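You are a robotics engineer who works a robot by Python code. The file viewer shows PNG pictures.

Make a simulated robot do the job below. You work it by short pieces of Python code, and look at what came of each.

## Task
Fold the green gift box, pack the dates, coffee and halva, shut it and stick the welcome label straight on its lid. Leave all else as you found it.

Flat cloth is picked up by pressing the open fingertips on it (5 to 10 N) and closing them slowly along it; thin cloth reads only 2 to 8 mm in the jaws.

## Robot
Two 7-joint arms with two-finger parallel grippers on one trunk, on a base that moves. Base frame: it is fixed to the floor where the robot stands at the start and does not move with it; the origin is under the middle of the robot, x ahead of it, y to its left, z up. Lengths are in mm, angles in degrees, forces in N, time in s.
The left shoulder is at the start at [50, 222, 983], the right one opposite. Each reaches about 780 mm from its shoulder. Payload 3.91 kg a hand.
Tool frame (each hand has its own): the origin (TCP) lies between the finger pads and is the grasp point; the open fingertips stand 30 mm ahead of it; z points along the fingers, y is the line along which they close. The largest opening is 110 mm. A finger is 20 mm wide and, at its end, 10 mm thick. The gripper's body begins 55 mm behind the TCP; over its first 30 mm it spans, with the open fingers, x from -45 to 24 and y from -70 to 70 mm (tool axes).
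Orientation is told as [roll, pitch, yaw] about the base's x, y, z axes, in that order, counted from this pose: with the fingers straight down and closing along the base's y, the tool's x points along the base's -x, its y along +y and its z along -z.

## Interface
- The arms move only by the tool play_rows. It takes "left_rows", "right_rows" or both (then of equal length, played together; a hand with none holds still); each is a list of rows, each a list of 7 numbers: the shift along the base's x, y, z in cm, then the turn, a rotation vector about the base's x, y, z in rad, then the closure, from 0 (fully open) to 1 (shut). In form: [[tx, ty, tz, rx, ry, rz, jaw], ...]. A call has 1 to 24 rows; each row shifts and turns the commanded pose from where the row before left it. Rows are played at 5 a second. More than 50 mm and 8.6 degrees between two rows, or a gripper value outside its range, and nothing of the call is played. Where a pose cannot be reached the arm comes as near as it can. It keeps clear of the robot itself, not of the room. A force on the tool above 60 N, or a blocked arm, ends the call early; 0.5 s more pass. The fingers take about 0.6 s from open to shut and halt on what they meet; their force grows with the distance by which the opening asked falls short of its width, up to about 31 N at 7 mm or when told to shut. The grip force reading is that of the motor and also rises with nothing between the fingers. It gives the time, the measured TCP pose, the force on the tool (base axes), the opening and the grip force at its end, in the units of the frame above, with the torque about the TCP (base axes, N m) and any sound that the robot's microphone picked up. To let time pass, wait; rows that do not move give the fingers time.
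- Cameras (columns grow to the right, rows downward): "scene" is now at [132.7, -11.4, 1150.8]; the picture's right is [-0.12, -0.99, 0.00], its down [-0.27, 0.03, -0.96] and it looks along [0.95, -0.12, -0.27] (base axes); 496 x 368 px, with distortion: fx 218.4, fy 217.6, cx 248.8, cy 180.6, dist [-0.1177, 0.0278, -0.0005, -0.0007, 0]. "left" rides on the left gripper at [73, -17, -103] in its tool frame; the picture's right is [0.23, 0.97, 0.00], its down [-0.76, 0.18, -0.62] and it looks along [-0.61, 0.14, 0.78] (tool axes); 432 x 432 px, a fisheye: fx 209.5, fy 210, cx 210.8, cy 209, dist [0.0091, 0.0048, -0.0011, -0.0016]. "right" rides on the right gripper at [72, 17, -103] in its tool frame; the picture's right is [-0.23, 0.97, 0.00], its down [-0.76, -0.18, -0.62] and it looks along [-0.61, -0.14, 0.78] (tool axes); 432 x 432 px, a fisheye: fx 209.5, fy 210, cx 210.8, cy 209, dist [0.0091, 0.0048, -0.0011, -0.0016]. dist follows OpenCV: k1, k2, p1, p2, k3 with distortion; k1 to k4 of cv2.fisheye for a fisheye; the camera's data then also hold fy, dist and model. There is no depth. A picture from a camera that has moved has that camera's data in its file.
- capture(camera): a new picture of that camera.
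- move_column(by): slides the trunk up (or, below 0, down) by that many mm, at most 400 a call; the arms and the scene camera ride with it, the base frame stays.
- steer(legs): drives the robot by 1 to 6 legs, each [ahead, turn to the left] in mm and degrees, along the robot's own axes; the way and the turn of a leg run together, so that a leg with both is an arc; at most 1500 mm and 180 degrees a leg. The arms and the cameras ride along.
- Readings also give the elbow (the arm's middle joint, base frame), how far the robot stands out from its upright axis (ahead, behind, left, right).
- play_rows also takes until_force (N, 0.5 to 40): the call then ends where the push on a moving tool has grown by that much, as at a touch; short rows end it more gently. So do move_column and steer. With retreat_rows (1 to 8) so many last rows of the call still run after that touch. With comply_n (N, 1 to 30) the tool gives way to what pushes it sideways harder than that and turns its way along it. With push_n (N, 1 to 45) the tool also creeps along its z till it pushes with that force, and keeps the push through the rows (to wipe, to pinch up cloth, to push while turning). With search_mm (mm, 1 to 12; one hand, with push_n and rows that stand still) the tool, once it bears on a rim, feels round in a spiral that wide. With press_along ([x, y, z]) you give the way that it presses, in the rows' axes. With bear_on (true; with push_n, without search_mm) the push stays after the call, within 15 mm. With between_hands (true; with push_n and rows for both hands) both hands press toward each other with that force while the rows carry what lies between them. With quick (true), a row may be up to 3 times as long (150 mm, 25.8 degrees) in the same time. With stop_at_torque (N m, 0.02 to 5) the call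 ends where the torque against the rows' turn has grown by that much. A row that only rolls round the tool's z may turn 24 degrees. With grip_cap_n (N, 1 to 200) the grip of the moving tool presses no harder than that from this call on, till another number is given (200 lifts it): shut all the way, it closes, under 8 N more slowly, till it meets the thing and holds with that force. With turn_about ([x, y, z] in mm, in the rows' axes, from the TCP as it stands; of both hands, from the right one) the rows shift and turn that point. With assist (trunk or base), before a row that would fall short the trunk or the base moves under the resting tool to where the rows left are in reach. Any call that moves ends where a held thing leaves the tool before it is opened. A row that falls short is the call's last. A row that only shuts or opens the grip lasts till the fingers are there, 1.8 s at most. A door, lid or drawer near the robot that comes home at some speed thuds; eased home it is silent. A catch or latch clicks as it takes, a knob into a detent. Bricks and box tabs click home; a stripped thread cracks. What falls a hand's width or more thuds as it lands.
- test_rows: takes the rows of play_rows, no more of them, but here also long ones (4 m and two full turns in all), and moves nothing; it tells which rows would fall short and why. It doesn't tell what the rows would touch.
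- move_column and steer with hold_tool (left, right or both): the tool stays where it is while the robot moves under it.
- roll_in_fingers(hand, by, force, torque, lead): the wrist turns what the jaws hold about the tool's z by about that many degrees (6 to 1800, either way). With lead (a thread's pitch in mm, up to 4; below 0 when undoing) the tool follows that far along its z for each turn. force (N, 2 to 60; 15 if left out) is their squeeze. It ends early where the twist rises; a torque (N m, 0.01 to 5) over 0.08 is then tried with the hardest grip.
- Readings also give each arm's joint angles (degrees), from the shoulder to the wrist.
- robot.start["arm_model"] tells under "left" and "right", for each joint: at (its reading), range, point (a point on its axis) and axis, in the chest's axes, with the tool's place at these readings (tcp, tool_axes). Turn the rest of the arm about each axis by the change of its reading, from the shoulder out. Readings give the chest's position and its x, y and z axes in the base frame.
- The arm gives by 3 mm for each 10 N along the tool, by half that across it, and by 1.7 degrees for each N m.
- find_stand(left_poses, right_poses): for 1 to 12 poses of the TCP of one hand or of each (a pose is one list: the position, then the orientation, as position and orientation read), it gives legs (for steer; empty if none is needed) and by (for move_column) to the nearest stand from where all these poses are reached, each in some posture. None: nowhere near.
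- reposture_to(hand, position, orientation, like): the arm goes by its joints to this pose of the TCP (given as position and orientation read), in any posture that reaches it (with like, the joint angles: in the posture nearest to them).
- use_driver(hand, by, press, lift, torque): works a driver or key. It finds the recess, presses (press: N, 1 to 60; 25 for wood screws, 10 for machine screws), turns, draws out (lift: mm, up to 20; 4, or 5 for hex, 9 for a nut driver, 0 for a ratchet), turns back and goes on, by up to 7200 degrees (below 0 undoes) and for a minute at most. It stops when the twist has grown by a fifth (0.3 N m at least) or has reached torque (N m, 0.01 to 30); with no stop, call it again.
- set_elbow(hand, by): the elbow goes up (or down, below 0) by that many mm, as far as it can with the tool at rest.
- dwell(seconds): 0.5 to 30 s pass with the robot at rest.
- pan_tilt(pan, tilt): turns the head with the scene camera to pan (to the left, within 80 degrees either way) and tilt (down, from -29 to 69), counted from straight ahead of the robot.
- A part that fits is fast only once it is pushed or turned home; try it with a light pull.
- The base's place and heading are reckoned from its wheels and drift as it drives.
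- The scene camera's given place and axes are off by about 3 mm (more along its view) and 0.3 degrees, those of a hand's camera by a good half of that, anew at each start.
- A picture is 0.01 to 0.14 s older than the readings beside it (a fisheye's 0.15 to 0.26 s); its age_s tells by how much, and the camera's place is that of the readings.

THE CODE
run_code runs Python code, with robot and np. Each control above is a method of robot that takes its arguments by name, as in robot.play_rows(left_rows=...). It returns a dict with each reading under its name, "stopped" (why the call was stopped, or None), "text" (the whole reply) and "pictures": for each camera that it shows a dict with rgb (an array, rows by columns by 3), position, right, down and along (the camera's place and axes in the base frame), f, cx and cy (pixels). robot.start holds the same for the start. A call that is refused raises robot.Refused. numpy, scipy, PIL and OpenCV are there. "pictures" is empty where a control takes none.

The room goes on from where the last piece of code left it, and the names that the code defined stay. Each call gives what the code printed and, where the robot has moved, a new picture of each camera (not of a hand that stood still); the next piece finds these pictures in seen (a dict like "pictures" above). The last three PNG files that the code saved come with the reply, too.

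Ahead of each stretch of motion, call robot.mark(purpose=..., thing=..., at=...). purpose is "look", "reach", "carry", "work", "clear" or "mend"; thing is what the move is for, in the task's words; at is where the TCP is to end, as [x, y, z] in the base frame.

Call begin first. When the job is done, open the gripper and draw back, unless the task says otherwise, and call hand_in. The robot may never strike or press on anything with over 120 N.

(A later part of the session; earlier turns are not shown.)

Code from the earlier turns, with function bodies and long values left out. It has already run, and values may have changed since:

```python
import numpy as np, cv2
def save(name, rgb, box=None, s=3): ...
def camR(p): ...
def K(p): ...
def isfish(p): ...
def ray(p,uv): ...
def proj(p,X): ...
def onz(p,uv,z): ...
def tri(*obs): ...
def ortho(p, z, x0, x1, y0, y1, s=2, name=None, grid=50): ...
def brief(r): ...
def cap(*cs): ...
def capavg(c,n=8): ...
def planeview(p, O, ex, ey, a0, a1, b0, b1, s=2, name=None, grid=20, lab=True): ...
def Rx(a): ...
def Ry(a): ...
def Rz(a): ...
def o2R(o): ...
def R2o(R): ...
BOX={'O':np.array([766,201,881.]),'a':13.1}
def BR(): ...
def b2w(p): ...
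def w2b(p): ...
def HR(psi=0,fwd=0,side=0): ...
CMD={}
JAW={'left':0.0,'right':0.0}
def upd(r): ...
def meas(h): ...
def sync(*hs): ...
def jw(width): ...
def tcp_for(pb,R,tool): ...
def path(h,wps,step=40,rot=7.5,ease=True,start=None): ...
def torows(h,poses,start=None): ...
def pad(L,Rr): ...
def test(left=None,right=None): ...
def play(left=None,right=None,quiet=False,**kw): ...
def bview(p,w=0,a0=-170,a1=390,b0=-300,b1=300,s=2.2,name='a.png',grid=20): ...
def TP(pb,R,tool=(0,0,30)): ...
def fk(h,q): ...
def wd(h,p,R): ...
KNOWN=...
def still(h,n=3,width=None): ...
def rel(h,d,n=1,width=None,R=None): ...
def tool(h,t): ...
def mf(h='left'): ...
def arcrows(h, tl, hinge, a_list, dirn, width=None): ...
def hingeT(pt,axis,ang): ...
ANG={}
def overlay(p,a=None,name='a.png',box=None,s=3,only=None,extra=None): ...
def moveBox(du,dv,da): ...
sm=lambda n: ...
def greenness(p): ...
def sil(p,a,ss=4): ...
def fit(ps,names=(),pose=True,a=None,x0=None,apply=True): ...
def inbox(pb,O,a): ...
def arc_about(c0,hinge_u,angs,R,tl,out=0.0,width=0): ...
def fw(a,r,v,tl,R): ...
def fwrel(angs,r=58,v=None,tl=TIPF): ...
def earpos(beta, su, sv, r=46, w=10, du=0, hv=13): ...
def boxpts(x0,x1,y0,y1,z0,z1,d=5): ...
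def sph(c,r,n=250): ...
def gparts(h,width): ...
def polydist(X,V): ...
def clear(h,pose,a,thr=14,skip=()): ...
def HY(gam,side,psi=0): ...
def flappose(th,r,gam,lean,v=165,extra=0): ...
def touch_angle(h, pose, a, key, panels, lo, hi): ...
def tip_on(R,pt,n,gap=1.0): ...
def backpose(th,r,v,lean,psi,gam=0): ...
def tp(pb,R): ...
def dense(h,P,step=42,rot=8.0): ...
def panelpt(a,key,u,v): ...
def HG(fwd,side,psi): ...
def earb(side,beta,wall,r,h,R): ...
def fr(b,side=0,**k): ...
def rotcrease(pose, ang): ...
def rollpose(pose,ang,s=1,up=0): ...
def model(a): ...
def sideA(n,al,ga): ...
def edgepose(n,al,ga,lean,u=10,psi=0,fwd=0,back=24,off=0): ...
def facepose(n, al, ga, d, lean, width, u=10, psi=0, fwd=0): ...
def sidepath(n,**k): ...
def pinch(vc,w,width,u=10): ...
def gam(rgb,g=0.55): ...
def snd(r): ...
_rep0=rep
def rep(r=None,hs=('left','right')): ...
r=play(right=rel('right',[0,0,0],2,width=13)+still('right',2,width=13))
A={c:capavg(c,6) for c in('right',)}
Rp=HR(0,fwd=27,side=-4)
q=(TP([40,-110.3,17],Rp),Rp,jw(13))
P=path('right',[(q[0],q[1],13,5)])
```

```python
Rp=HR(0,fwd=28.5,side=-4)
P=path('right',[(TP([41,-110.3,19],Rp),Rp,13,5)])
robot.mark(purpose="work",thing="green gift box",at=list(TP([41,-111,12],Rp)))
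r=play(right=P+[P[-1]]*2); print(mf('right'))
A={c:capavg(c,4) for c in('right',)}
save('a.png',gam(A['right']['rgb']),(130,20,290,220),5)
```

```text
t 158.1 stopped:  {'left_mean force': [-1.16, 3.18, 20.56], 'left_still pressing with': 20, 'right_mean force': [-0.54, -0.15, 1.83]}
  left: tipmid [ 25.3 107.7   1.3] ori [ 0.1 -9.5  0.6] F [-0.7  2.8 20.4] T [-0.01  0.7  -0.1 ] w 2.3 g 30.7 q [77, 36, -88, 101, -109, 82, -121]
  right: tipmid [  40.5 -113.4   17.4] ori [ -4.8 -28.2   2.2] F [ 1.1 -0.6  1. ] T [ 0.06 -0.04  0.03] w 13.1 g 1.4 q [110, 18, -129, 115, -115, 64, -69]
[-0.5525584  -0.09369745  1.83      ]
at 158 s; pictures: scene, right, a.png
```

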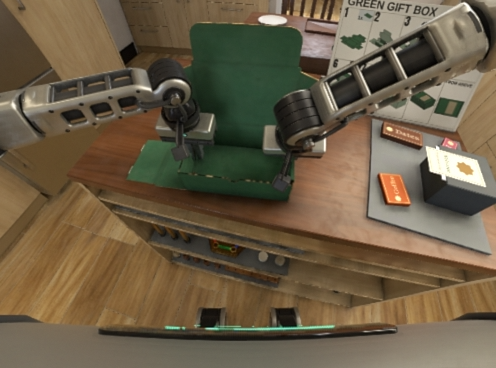

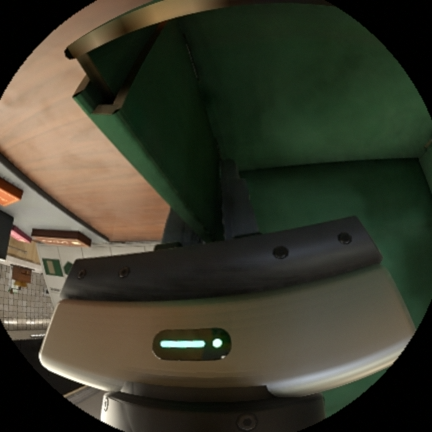

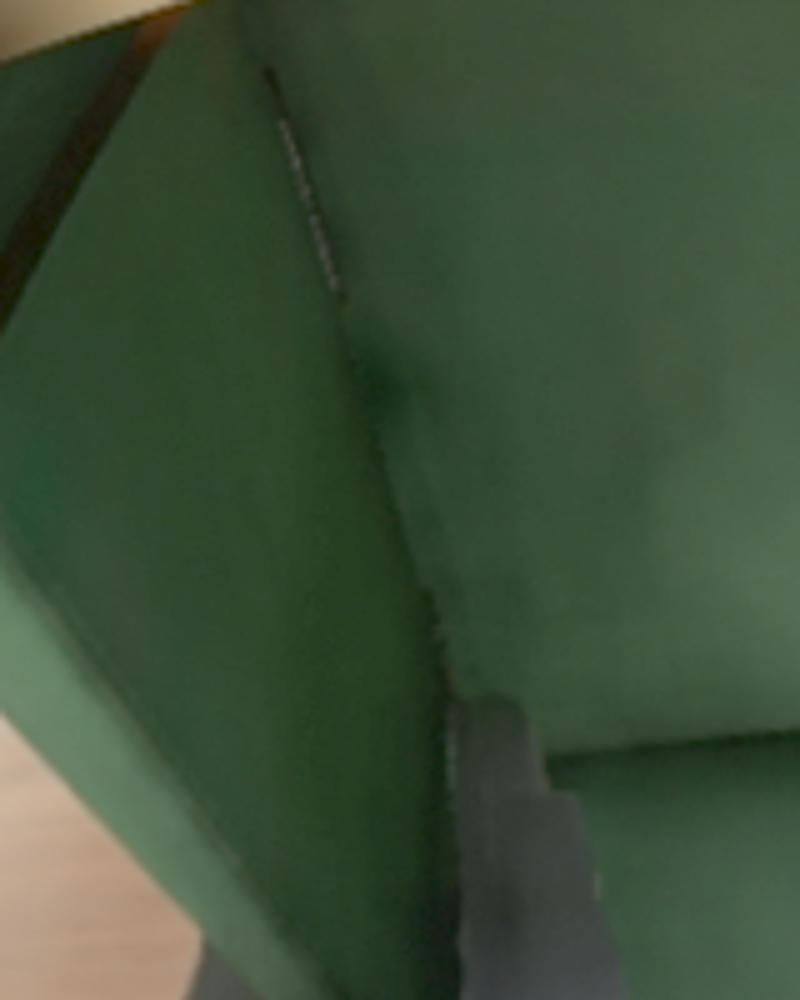

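```python
save('b.png',gam(A['right']['rgb']),(50,0,210,140),7)
r=play(right=rel('right',[0,0,-10],5),until_force=14); print(r['text'][:60])
A={c:capavg(c,4) for c in('right',)}
save('a.png',gam(A['right']['rgb']),(50,0,210,140),7)
```

```text
t 159.4 stopped:  {'left_still pressing with': 20}
  left: tipmid [ 26.2 108.4   2.5] ori [ 0.1 -9.5  0.6] F [ 0.1  3.  19.7] T [ 0.01  0.78 -0.1 ] w 2.3 g 31.1 q [77, 36, -88, 101, -109, 82, -121]
  right: tipmid [  40.7 -112.3   11.4] ori [ -4.6 -28.1   2. ] F [-0.7 -2.1  9.9] T [ 0.12  0.28 -0.01] w 13.2 g 2.0 q [107, 20, -127, 114, -117, 66, -70]
t: 159.4
left_position: [700.5, 305.2, 915.1]
left_orientati
at 159 s; pictures: scene, right, b.png, a.png
```

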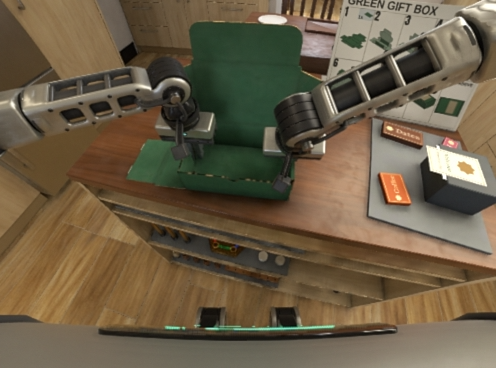

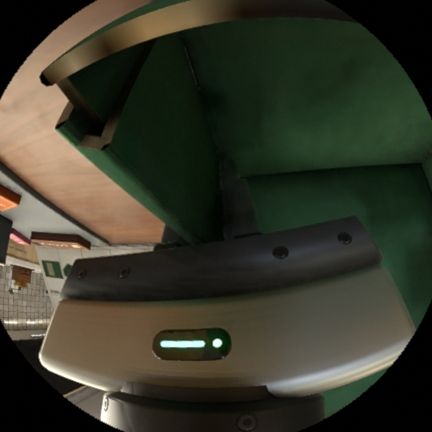

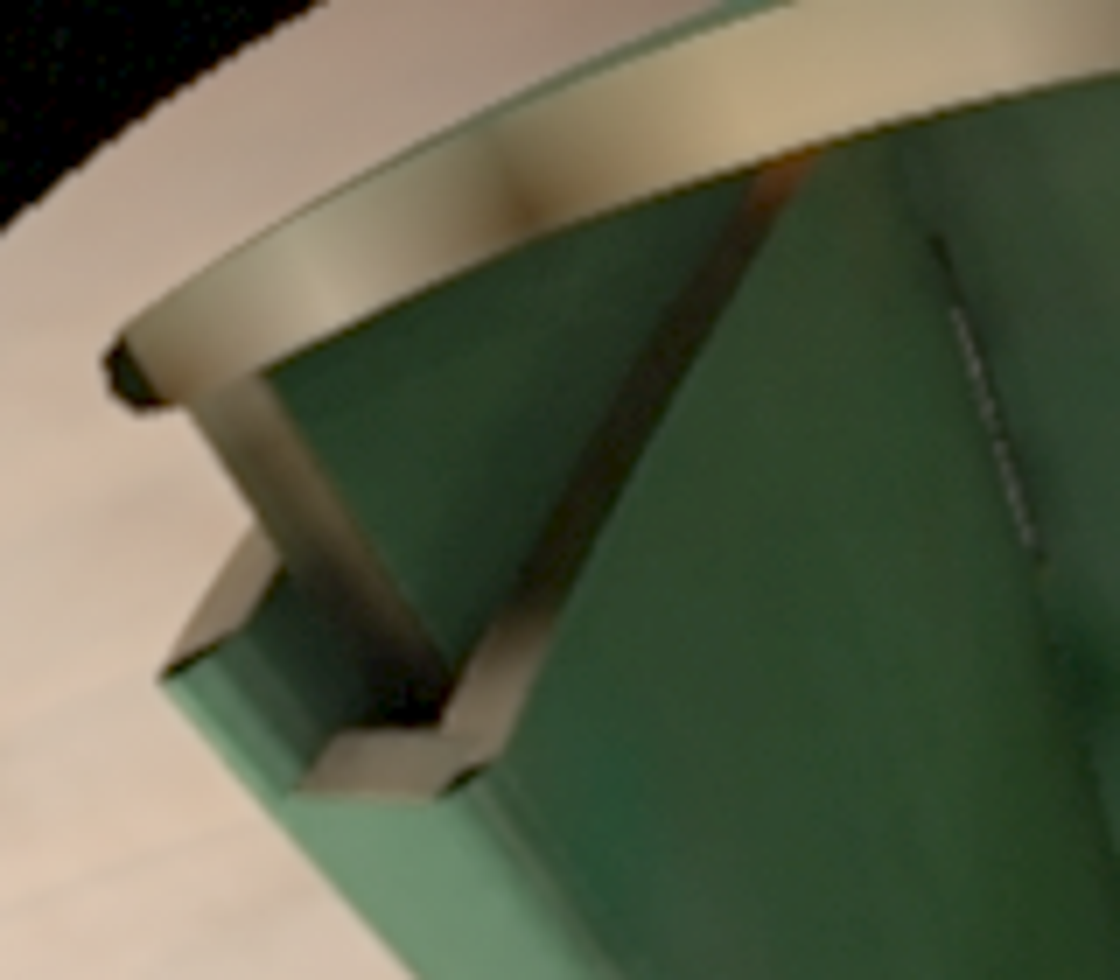

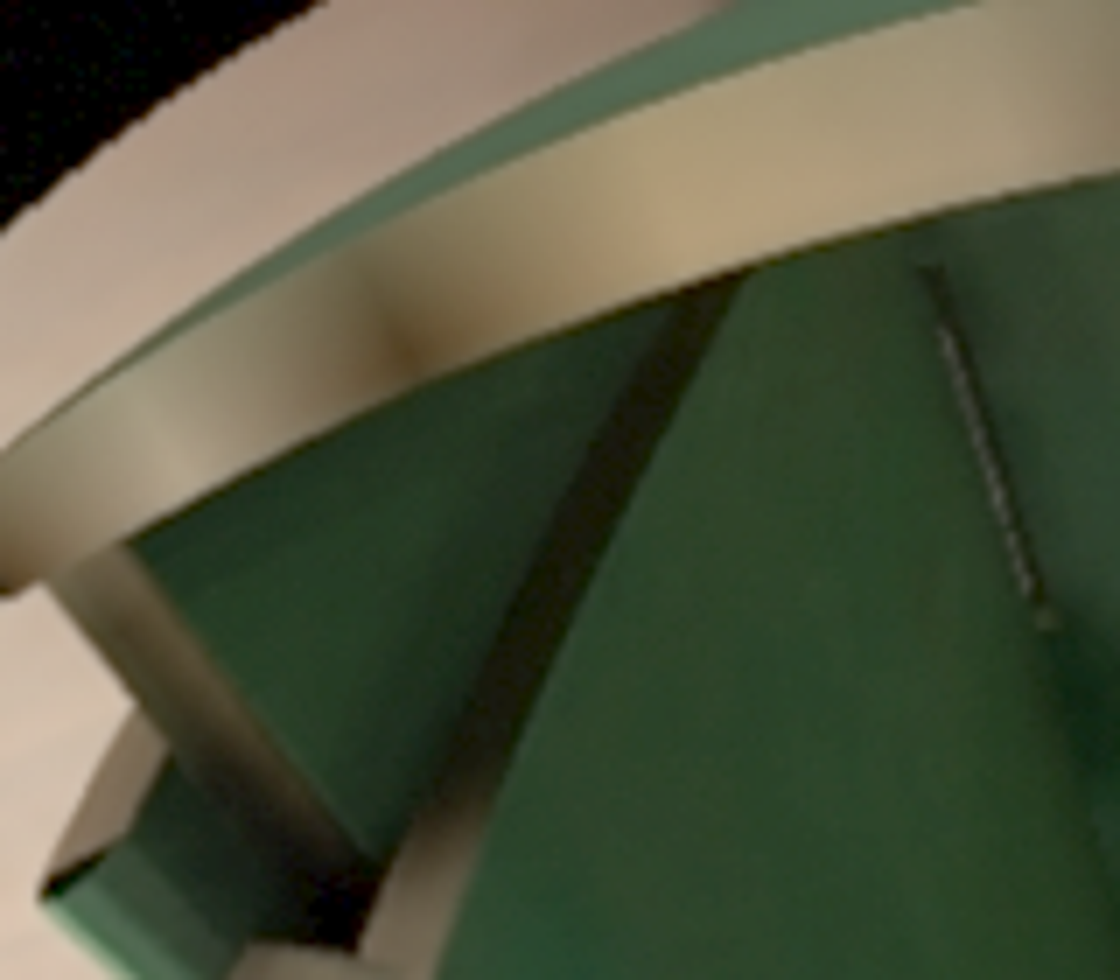

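```python
import inspect
print(BOX, ANG, CMD, JAW)
ps=capavg('scene',3); pl=capavg('left',3); pr=capavg('right',3)
save('s.png',ps['rgb'],None,2); save('l.png',gam(pl['rgb']),None,2); save('r.png',gam(pr['rgb']),None,2)
```

```text
{'O': array([690.48410845, 195.30837761, 883.        ]), 'a': 5.9} {'tilt': 0, 'back': np.float64(84.8537405197011), 'front': 82, 'earfL': 87, 'earfR': 90, 'lid': np.float64(3.0096064581346065), 'flapL': np.float64(11.142385710900696), 'earbL': 90, 'earbR': 90, 'roll': 0, 'sideL': 0, 'sideR': 90, 'inR': 180} {'left': (array([699.6, 304.9, 913.9]), array([[-0.98003392, -0.11522014,  0.16204271],
       [-0.11339379,  0.99333849,  0.02050595],
       [-0.16332596,  0.00172189, -0.98657066]])), 'right': (array([728.17696058,  90.16505357, 918.30029075]), array([[-0.87074042, -0.10254214,  0.48093267],
       [-0.12344444,  0.99227977, -0.01193009],
       [-0.47599643, -0.06975647, -0.87667636]]))} {'left': 1.0, 'right': 0.8818181818181818}
at 159 s; pictures: s.png, l.png, r.png
```

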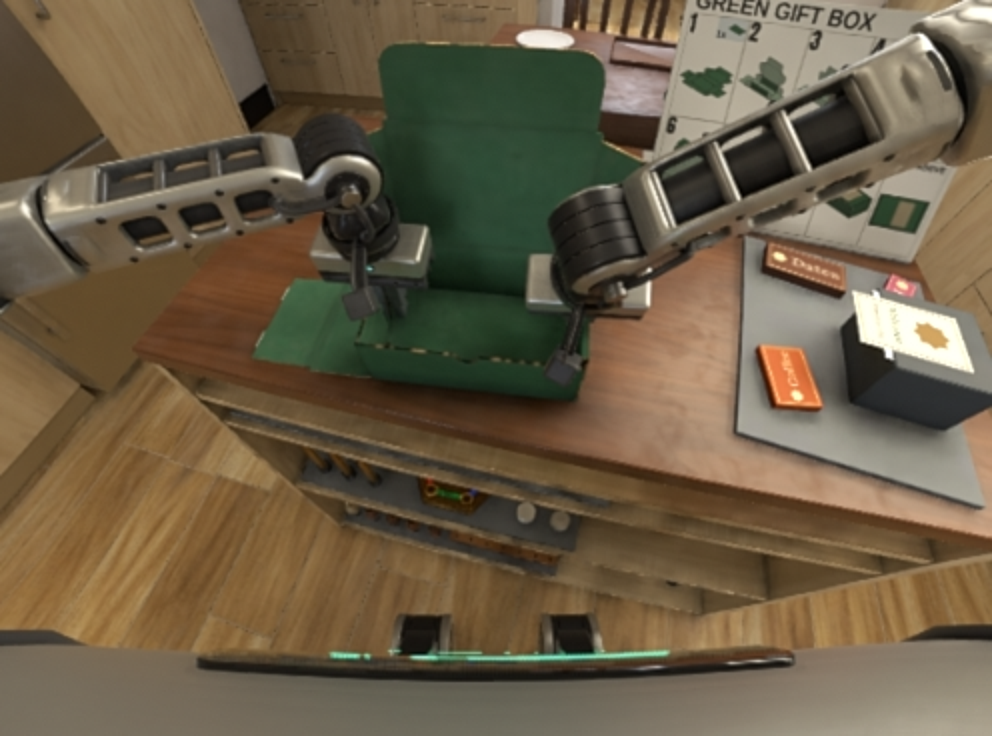

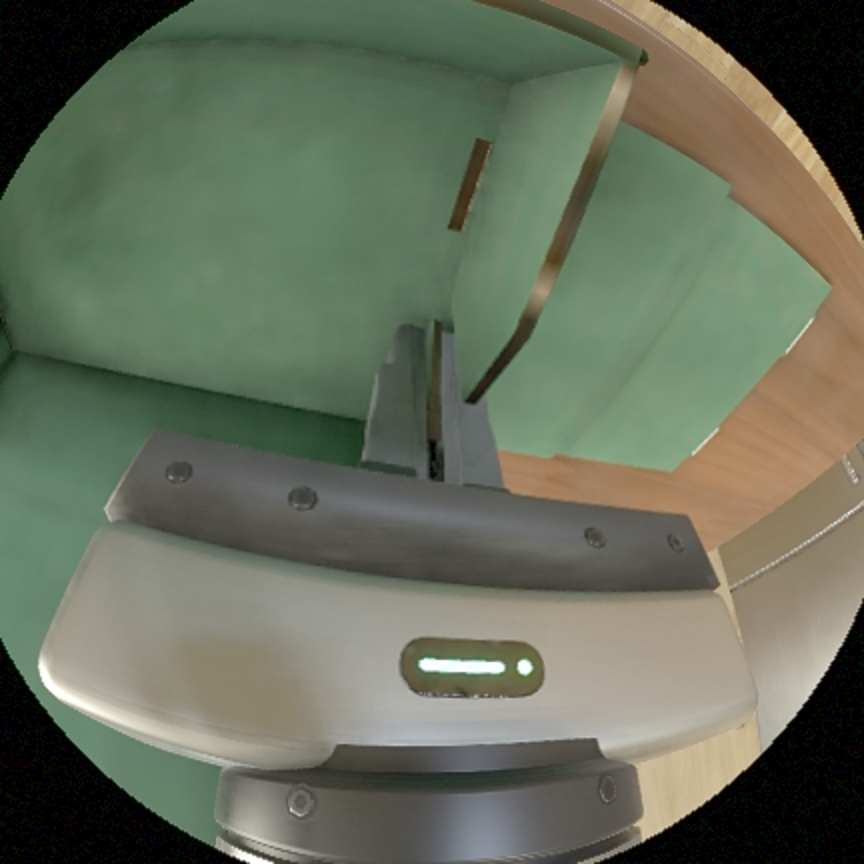

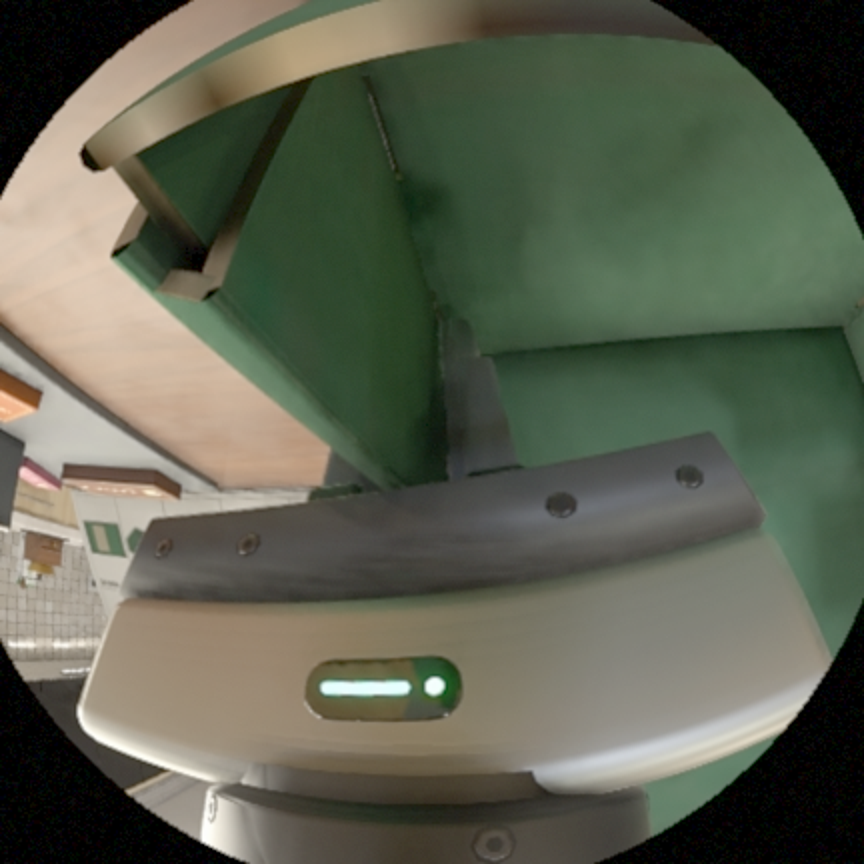

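```python
pr=capavg('right',10)
save('r1.png',gam(pr['rgb']),(30,20,170,170),6)
save('r2.png',gam(pr['rgb']),(160,20,260,190),6)
overlay(dict(pr,rgb=gam(pr['rgb'])),None,'r3.png',(20,10,300,260),4)
print(w2b(pr['position']))
rep()
```

```text
[-85.88259256 -88.95148031  92.2       ]
  left: tipmid [ 26.2 108.4   2.5] ori [ 0.1 -9.5  0.6] F [ 0.1  3.  19.7] T [ 0.01  0.78 -0.1 ] w 2.3 g 31.1 q [77, 36, -88, 101, -109, 82, -121]
  right: tipmid [  40.7 -112.3   11.4] ori [ -4.6 -28.1   2. ] F [-0.7 -2.1  9.9] T [ 0.12  0.28 -0.01] w 13.2 g 2.0 q [107, 20, -127, 114, -117, 66, -70]
at 159 s; pictures: r1.png, r2.png, r3.png
```

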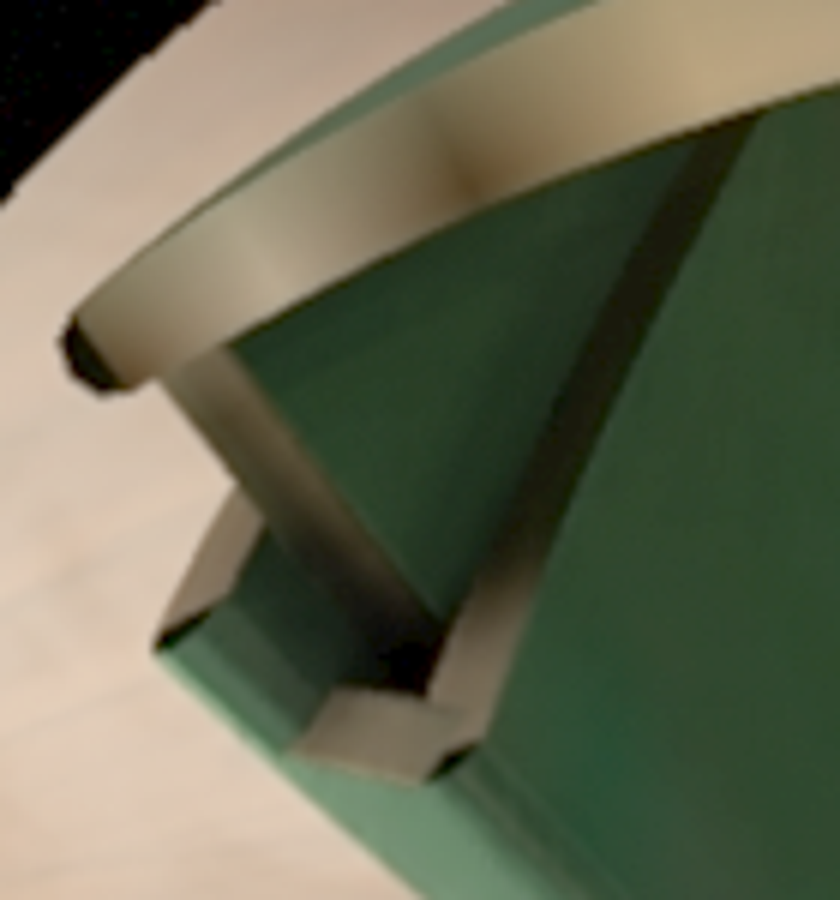

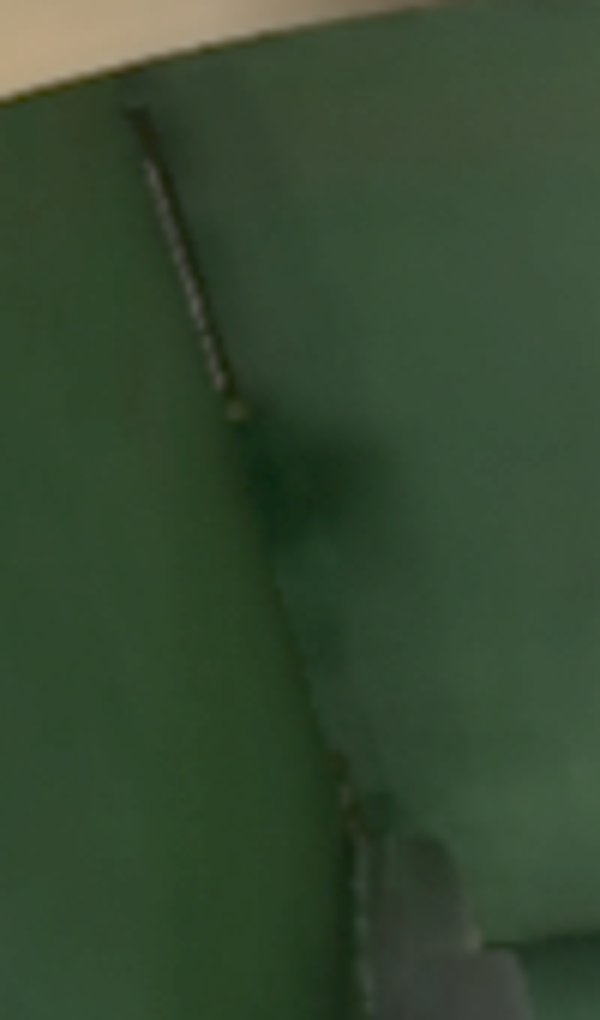

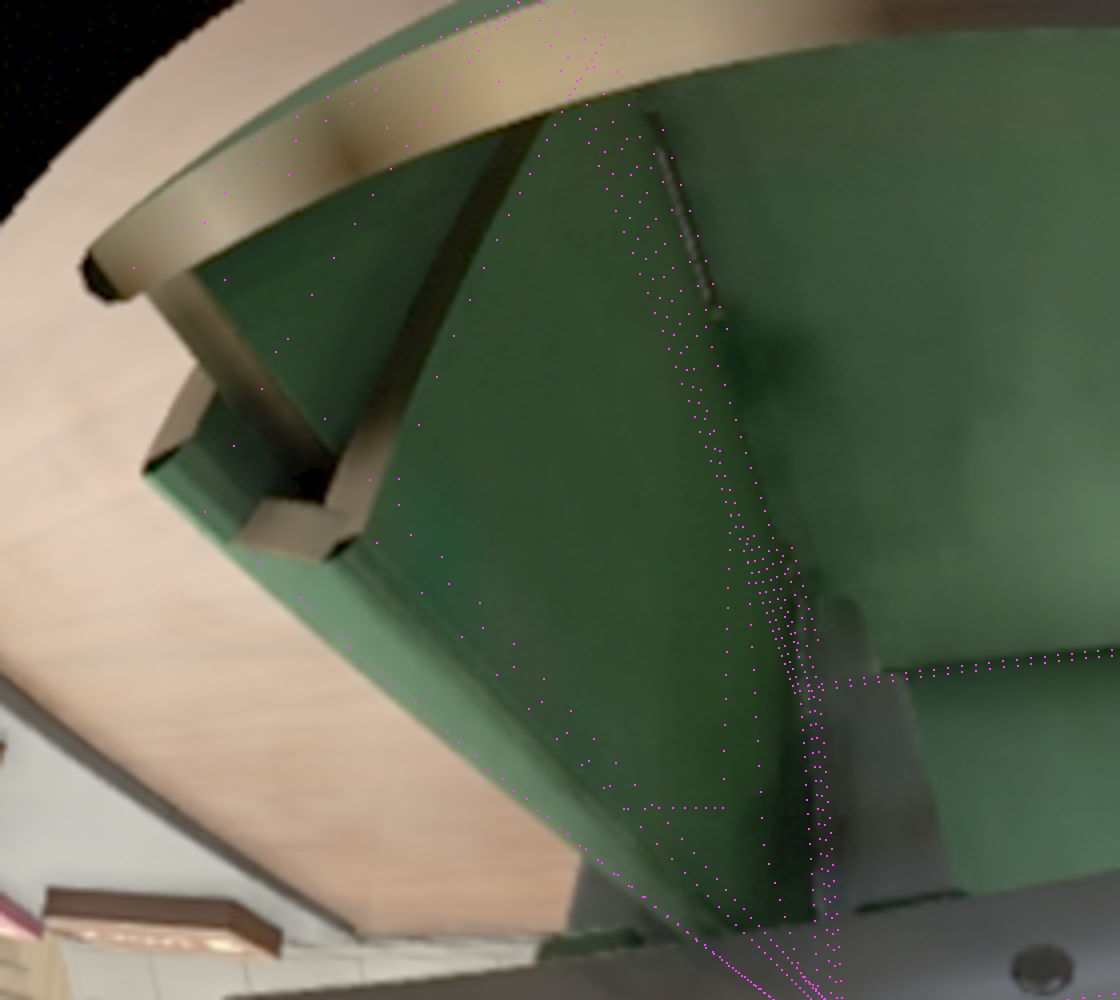

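```python
M,T=model(ANG)
for k in M:
    if k.endswith('R') or 'R' in k: print(k,np.round(M[k],1).tolist())
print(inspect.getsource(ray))
def onu(p,px,u):
    o=w2b(p['position']); d=BR().T@np.array(ray(p,*px)).reshape(-1)[-3:]
    t=(u-o[0])/d[0]; return o+t*d
pts={'outer top out':(155,650),'outer top in':(222,600),'outer low in':(265,520),'outer low out':(238,485),'br1':(290,750),'br2':(340,687),'br3':(425,785),'in top a':(425,698),'in top b':(483,742),'in low a':(480,570),'in low b':(545,572),'in far a':(690,145),'in far b':(760,118),'ear a':(160,378),'ear b':(225,345),'ear c':(442,622),'front corner':(130,388)}
for k,(x,y) in pts.items():
    px=(30+(x+.5)/6-.5,20+(y+.5)/6-.5)
    print(k,[np.round(onu(pr,px,u),1).tolist() for u in(-71.5,-69,-66,-63)])
```

```text
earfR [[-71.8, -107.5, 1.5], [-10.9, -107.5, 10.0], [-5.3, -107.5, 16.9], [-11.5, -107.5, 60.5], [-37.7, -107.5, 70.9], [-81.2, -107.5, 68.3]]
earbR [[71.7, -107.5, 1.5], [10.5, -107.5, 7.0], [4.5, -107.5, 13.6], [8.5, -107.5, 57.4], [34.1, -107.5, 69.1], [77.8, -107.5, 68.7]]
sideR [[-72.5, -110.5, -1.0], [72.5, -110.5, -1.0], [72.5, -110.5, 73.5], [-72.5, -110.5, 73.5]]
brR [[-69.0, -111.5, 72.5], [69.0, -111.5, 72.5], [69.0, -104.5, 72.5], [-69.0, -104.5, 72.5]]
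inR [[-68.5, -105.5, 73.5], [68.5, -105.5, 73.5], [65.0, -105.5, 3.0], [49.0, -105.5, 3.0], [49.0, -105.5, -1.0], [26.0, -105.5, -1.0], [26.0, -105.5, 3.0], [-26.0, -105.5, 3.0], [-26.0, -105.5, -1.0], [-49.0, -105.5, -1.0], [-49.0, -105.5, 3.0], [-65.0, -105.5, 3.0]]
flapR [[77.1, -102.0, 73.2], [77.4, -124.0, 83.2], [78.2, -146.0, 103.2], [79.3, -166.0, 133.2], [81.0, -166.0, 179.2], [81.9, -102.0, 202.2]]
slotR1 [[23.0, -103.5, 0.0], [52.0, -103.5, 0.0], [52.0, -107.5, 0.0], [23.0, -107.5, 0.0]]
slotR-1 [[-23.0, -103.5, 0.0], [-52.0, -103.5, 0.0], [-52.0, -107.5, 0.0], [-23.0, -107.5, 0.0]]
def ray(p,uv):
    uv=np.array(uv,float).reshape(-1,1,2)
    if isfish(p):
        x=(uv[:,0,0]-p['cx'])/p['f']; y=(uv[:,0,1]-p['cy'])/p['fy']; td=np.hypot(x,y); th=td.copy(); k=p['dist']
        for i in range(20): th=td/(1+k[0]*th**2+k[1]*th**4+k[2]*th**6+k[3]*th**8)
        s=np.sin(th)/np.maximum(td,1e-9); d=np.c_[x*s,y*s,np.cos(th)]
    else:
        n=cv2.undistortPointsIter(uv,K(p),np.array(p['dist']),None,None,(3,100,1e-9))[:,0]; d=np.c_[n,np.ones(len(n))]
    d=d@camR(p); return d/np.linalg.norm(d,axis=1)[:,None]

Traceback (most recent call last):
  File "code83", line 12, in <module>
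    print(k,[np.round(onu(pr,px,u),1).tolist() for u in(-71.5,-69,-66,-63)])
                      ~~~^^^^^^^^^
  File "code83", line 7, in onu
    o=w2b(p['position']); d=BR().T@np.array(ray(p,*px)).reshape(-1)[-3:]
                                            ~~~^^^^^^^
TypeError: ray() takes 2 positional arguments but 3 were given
at 159 s; pictures: none, as the robot has not moved
```

```python
def onu(p,px,u,ax=0):
    o=w2b(p['position']); d=BR().T@ray(p,px)[0]
    t=(u-o[ax])/d[ax]; return o+t*d
for k,(x,y) in pts.items():
    px=(30+(x+.5)/6-.5,20+(y+.5)/6-.5)
    print(k,[np.round(onu(pr,px,u),1).tolist() for u in(-72.5,-69,-66,-63)])
for k,(x,y) in {'slot f':(135,108),'tab f':(148,160),'tab b':(226,395),'slot b':(240,410),'slot2 f':(338,760),'tab2':(358,850)}.items():
    px=(160+(x+.5)/6-.5,20+(y+.5)/6-.5)
    print(k,[np.round(onu(pr,px,w,2),1).tolist() for w in(0,2,4)])
```

```text
outer top out [[-72.5, -116.6, 69.0], [-69.0, -123.8, 63.0], [-66.0, -130.0, 57.8], [-63.0, -136.2, 52.6]]
outer top in [[-72.5, -114.1, 68.3], [-69.0, -120.7, 62.0], [-66.0, -126.3, 56.6], [-63.0, -132.0, 51.3]]
outer low in [[-72.5, -114.0, 65.0], [-69.0, -120.6, 57.9], [-66.0, -126.2, 51.8], [-63.0, -131.9, 45.7]]
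outer low out [[-72.5, -116.9, 61.8], [-69.0, -124.2, 53.8], [-66.0, -130.5, 47.0], [-63.0, -136.8, 40.2]]
br1 [[-72.5, -108.1, 75.6], [-69.0, -113.2, 71.2], [-66.0, -117.5, 67.5], [-63.0, -121.8, 63.8]]
br2 [[-72.5, -107.2, 74.1], [-69.0, -112.0, 69.4], [-66.0, -116.1, 65.4], [-63.0, -120.2, 61.3]]
br3 [[-72.5, -103.5, 78.0], [-69.0, -107.3, 74.2], [-66.0, -110.6, 71.1], [-63.0, -113.9, 67.9]]
in top a [[-72.5, -104.3, 75.5], [-69.0, -108.3, 71.2], [-66.0, -111.8, 67.4], [-63.0, -115.2, 63.7]]
in top b [[-72.5, -102.3, 77.3], [-69.0, -105.8, 73.4], [-66.0, -108.8, 70.1], [-63.0, -111.8, 66.8]]
in low a [[-72.5, -104.1, 71.9], [-69.0, -108.0, 66.6], [-66.0, -111.4, 62.0], [-63.0, -114.8, 57.5]]
in low b [[-72.5, -102.1, 72.8], [-69.0, -105.6, 67.7], [-66.0, -108.5, 63.4], [-63.0, -111.5, 59.0]]
in far a [[-72.5, -103.5, 49.5], [-69.0, -107.3, 38.4], [-66.0, -110.5, 28.8], [-63.0, -113.8, 19.3]]
in far b [[-72.5, -101.0, 49.2], [-69.0, -104.2, 37.9], [-66.0, -106.9, 28.3], [-63.0, -109.6, 18.6]]
ear a [[-72.5, -130.8, 46.1], [-69.0, -141.7, 34.1], [-66.0, -151.1, 23.7], [-63.0, -160.5, 13.4]]
ear b [[-72.5, -125.9, 47.2], [-69.0, -135.6, 35.4], [-66.0, -143.9, 25.3], [-63.0, -152.1, 15.2]]
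ear c [[-72.5, -104.6, 73.3], [-69.0, -108.7, 68.3], [-66.0, -112.2, 64.1], [-63.0, -115.8, 59.8]]
front corner [[-72.5, -133.9, 44.7], [-69.0, -145.7, 32.2], [-66.0, -155.7, 21.6], [-63.0, -165.8, 10.9]]
slot f [[-54.5, -104.2, 0.0], [-55.2, -103.9, 2.0], [-55.8, -103.5, 4.0]]
tab f [[-50.1, -104.5, 0.0], [-50.9, -104.2, 2.0], [-51.6, -103.8, 4.0]]
tab b [[-27.5, -104.5, 0.0], [-28.7, -104.1, 2.0], [-30.0, -103.8, 4.0]]
slot b [[-25.6, -103.7, 0.0], [-27.0, -103.4, 2.0], [-28.3, -103.1, 4.0]]
slot2 f [[22.5, -104.5, 0.0], [20.2, -104.2, 2.0], [17.8, -103.9, 4.0]]
tab2 [[40.2, -105.3, 0.0], [37.4, -105.0, 2.0], [34.7, -104.6, 4.0]]
at 159 s; pictures: none, as the robot has not moved
```

```python
robot.mark(purpose="work",thing="right inner wall of the gift box",at=[float(x) for x in CMD['right'][0]+BR()@np.array([0,-1.5,-3])])
P=path('right',[(CMD['right'][0]+BR()@np.array([0,-1.5,0]),None,None,1),(CMD['right'][0]+BR()@np.array([0,-1.5,-3.0]),None,None,2)])
P+= [P[-1]]*2
r=play(right=P)
print(r['text'][:600])
pr=capavg('right',6)
save('r1.png',gam(pr['rgb']),(30,20,260,190),5)
```

```text
t 160.5 stopped:  {'left_mean force': [0.84, 4.08, 19.61], 'left_still pressing with': 20, 'right_mean force': [-2.12, -0.88, 14.67]}
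  left: tipmid [ 26.2 108.4   2.5] ori [ 0.1 -9.5  0.6] F [ 0.6  3.7 20.6] T [-0.    0.77 -0.04] w 2.3 g 31.1 q [77, 35, -88, 101, -109, 82, -121]
  right: tipmid [  39.7 -112.4   10.7] ori [ -4.6 -27.8   2. ] F [-2.  -1.7 14.5] T [ 0.1   0.42 -0.03] w 13.2 g 2.8 q [107, 20, -127, 114, -117, 66, -71]
t: 160.5
left_position: [700.5, 305.2, 915.1]
left_orientation: [0.1, -9.5, 6.5]
left_contact_force: [0.2, 3.7, 20.6]
left_mean force: [0.84, 4.08, 19.61]
left_still pressing with: 20
left_ft_torque: [-0.08, 0.77, -0.04]
left_width: 2.3
left_grip_force: 31.1
left_joint angles: [77.4, 35.4, -88.1, 100.8, -109.2, 81.9, -120.7]
left_elbow: [479.8, 514.5, 1119.8]
right_position: [727.4, 88.1, 920.2]
right_orientation: [-4.6, -27.8, 7.9]
right_contact_force: [-1.8, -1.9, 14.5]
right_mean force: [-2.12, -0.88, 14.67]
right_ft_torque: [0.06, 0.43, -0.03]
right_width: 13.2
right_grip_force: 2.8
right_
at 161 s; pictures: scene, r1.png
```

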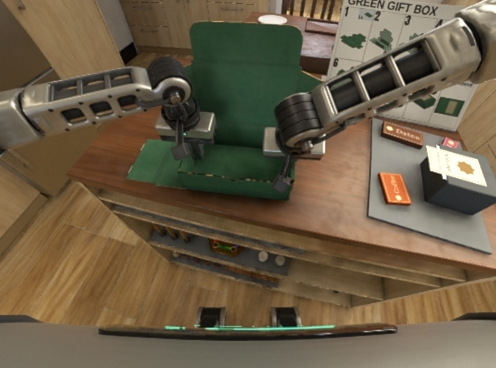

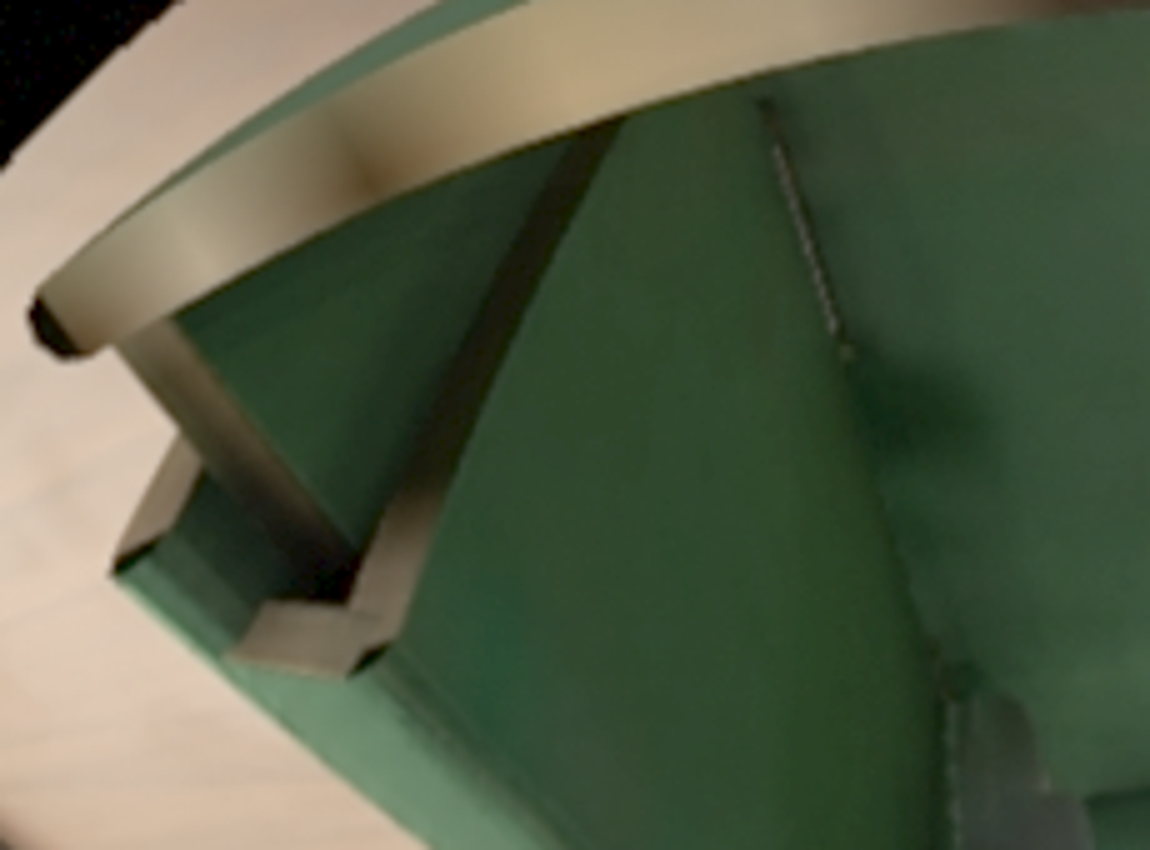

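```python
def rotabout(pose,c_box,M_box):
    p,R=pose[0],pose[1]; M=BR()@M_box@BR().T; c=b2w(c_box); return (c+M@(p-c),M@R)
p1,R1=rotabout(CMD['right'],[-10,-107,74],Rx(-2.5)); p1=p1+BR()@np.array([0,-1.5,0])
print(np.round(BR().T@R1[:,2],3),np.round(BR().T@CMD['right'][1][:,2],3))
p2=p1+np.array([0,0,-3.5])
robot.mark(purpose="work",thing="right inner wall of the gift box",at=[float(x) for x in p2])
P=path('right',[(p1,R1,None,2),(p2,R1,None,2)]); P+=[P[-1]]*2
r=play(right=P)
pr=capavg('right',6)
save('r1.png',gam(pr['rgb']),(30,20,260,190),5)
print(r['text'][-500:])
```

```text
[ 0.477 -0.099 -0.873] [ 0.477 -0.061 -0.877]
t 161.8 stopped:  {'left_mean force': [1.12, 2.92, 19.39], 'left_still pressing with': 20, 'right_mean force': [-3.0, 1.83, 19.1]}
  left: tipmid [ 26.2 108.4   2.5] ori [ 0.1 -9.5  0.6] F [ 2.2  2.5 19.6] T [-0.02  0.73 -0.07] w 2.3 g 31.3 q [77, 35, -88, 101, -109, 82, -121]
  right: tipmid [  39.5 -113.2   10.2] ori [ -6.1 -27.4   3.2] F [-2.2  3.  18.4] T [0.41 0.46 0.09] w 14.3 g 5.7 q [107, 19, -127, 113, -116, 66, -72]
 14.3
right_grip_force: 5.7
right_joint angles: [107.1, 19.4, -127.2, 113.4, -115.7, 66.3, -71.9]
right_elbow: [665.5, -141.2, 1247.4]
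right joints allow a turn about the tool's z of: [290.0, -110.0]
trunk travel left (down, up): [-419.0, 64.0]
robot x, y, heading: [277.1, 74.6, 13.6]
stands out: [501.0, 293.0, 438.0, 372.0]
chest position: [275.1, 78.9, 1176.2]
chest axes: [[0.9723, 0.2337, 0.0027], [-0.2337, 0.9723, -0.0004], [-0.0027, -0.0003, 1.0]]
head pan, tilt: [0.0, 55.0]
stops so far: 1
at 162 s; pictures: scene, r1.png
```

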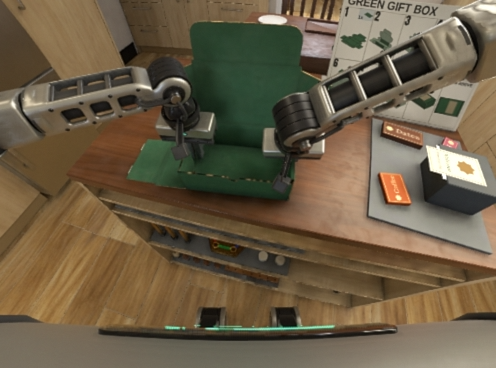

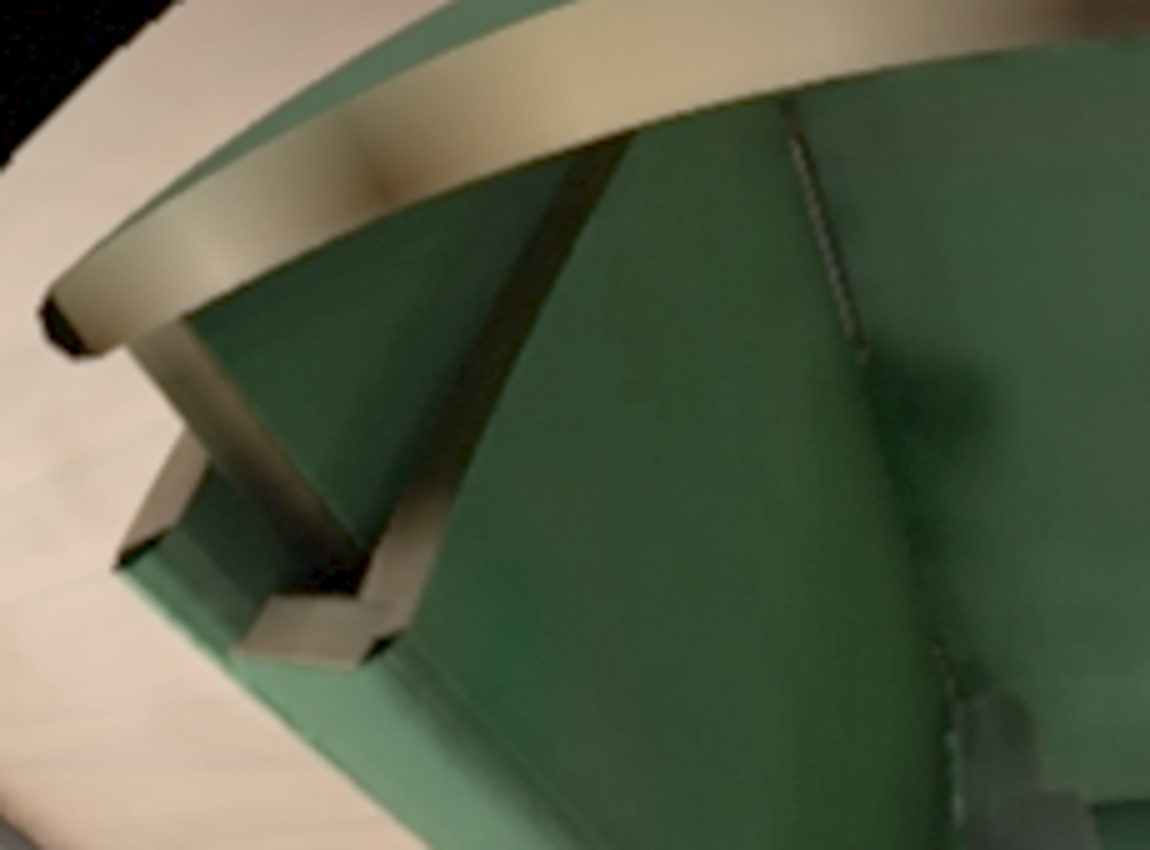

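```python
p2=CMD['right'][0]+np.array([0,0,-6.0])
robot.mark(purpose="work",thing="right inner wall of the gift box",at=[float(x) for x in p2])
P=path('right',[(p2,None,None,3)]); P+=[P[-1]]*2
r=play(right=P)
pr=capavg('right',6)
save('r1.png',gam(pr['rgb']),(30,20,260,190),5)
print(w2b(pr['position']))
```

```text
t 162.9 stopped:  {'left_mean force': [2.47, 2.87, 19.87], 'left_still pressing with': 20, 'right_mean force': [-1.29, 2.89, 27.56]}
  left: tipmid [ 26.2 108.4   2.5] ori [ 0.1 -9.5  0.6] F [ 1.4  3.4 20.3] T [ 0.    0.78 -0.08] w 2.3 g 30.9 q [77, 35, -88, 101, -109, 82, -121]
  right: tipmid [  40.8 -114.7    7.7] ori [ -6.2 -27.5   3. ] F [-1.5  2.2 26.8] T [ 0.29  0.77 -0.03] w 14.6 g 5.4 q [107, 19, -127, 113, -116, 66, -72]
[-85.00459628 -88.23795209  89.5       ]
at 163 s; pictures: scene, r1.png
```

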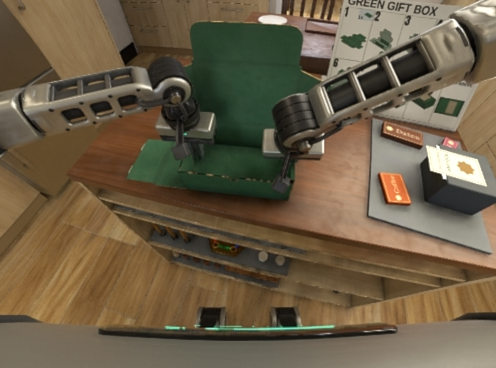

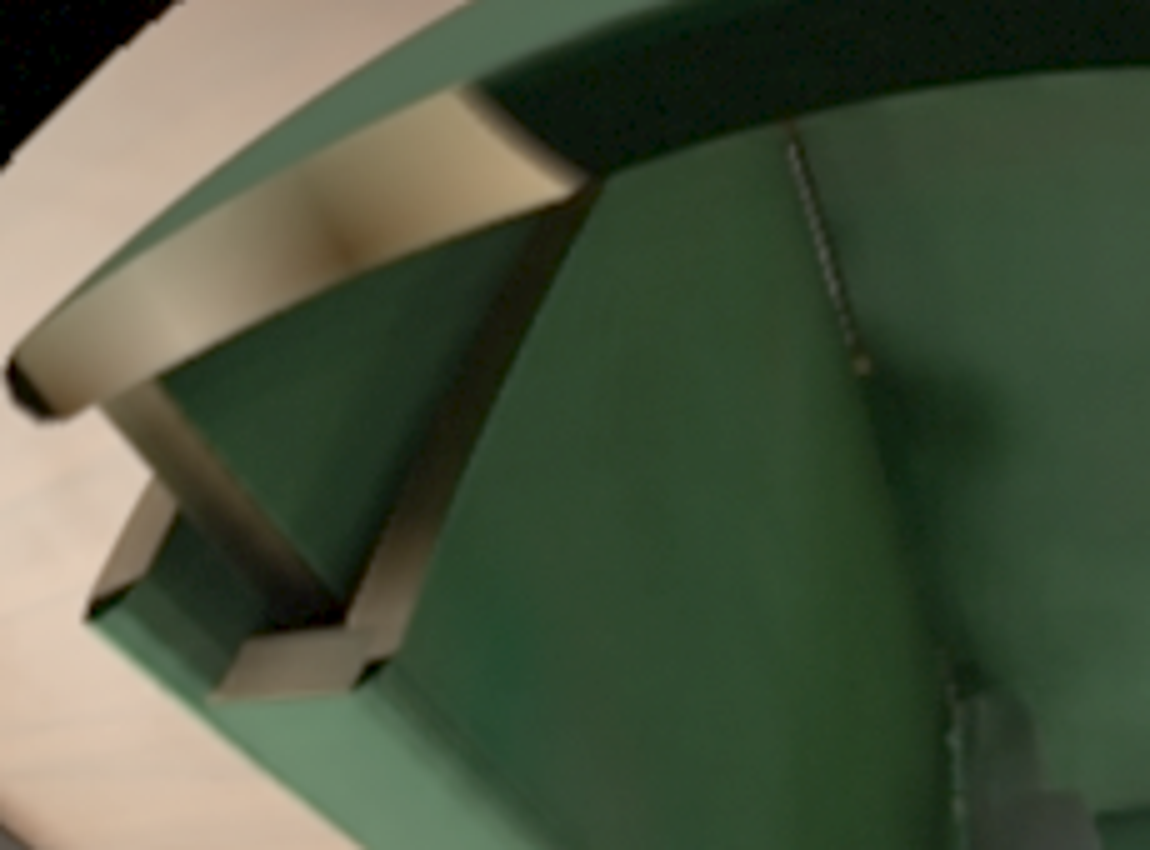

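```python
p2=CMD['right'][0]+np.array([0,0,-6.0])
robot.mark(purpose="work",thing="right inner wall of the gift box",at=[float(x) for x in p2])
P=path('right',[(p2,None,None,3)]); P+=[P[-1]]*2
r=play(right=P)
pr=capavg('right',6)
save('r1.png',gam(pr['rgb']),(30,20,260,190),5)
print(w2b(pr['position']))
print([l for l in r['text'].split('\n') if 'sound' in l.lower() or 'click' in l.lower()])
```

```text
t 164.3 stopped:  {'left_mean force': [3.25, 3.84, 20.09], 'left_still pressing with': 20, 'right_mean force': [-3.23, -1.43, 38.14]}
  left: tipmid [ 26.1 108.4   2.5] ori [ 0.1 -9.5  0.6] F [ 4.   4.6 19.9] T [-0.03  0.83 -0.08] w 2.3 g 30.8 q [77, 35, -88, 100, -109, 82, -121]
  right: tipmid [  38.8 -113.9    5.8] ori [ -5.9 -27.    3. ] F [-3.4 -2.7 38.8] T [ 0.52  1.17 -0.02] w 15.0 g 6.8 q [106, 19, -127, 113, -116, 66, -72]
[-83.88654242 -87.14710125  88.3       ]
[]
at 164 s; pictures: scene, r1.png
```

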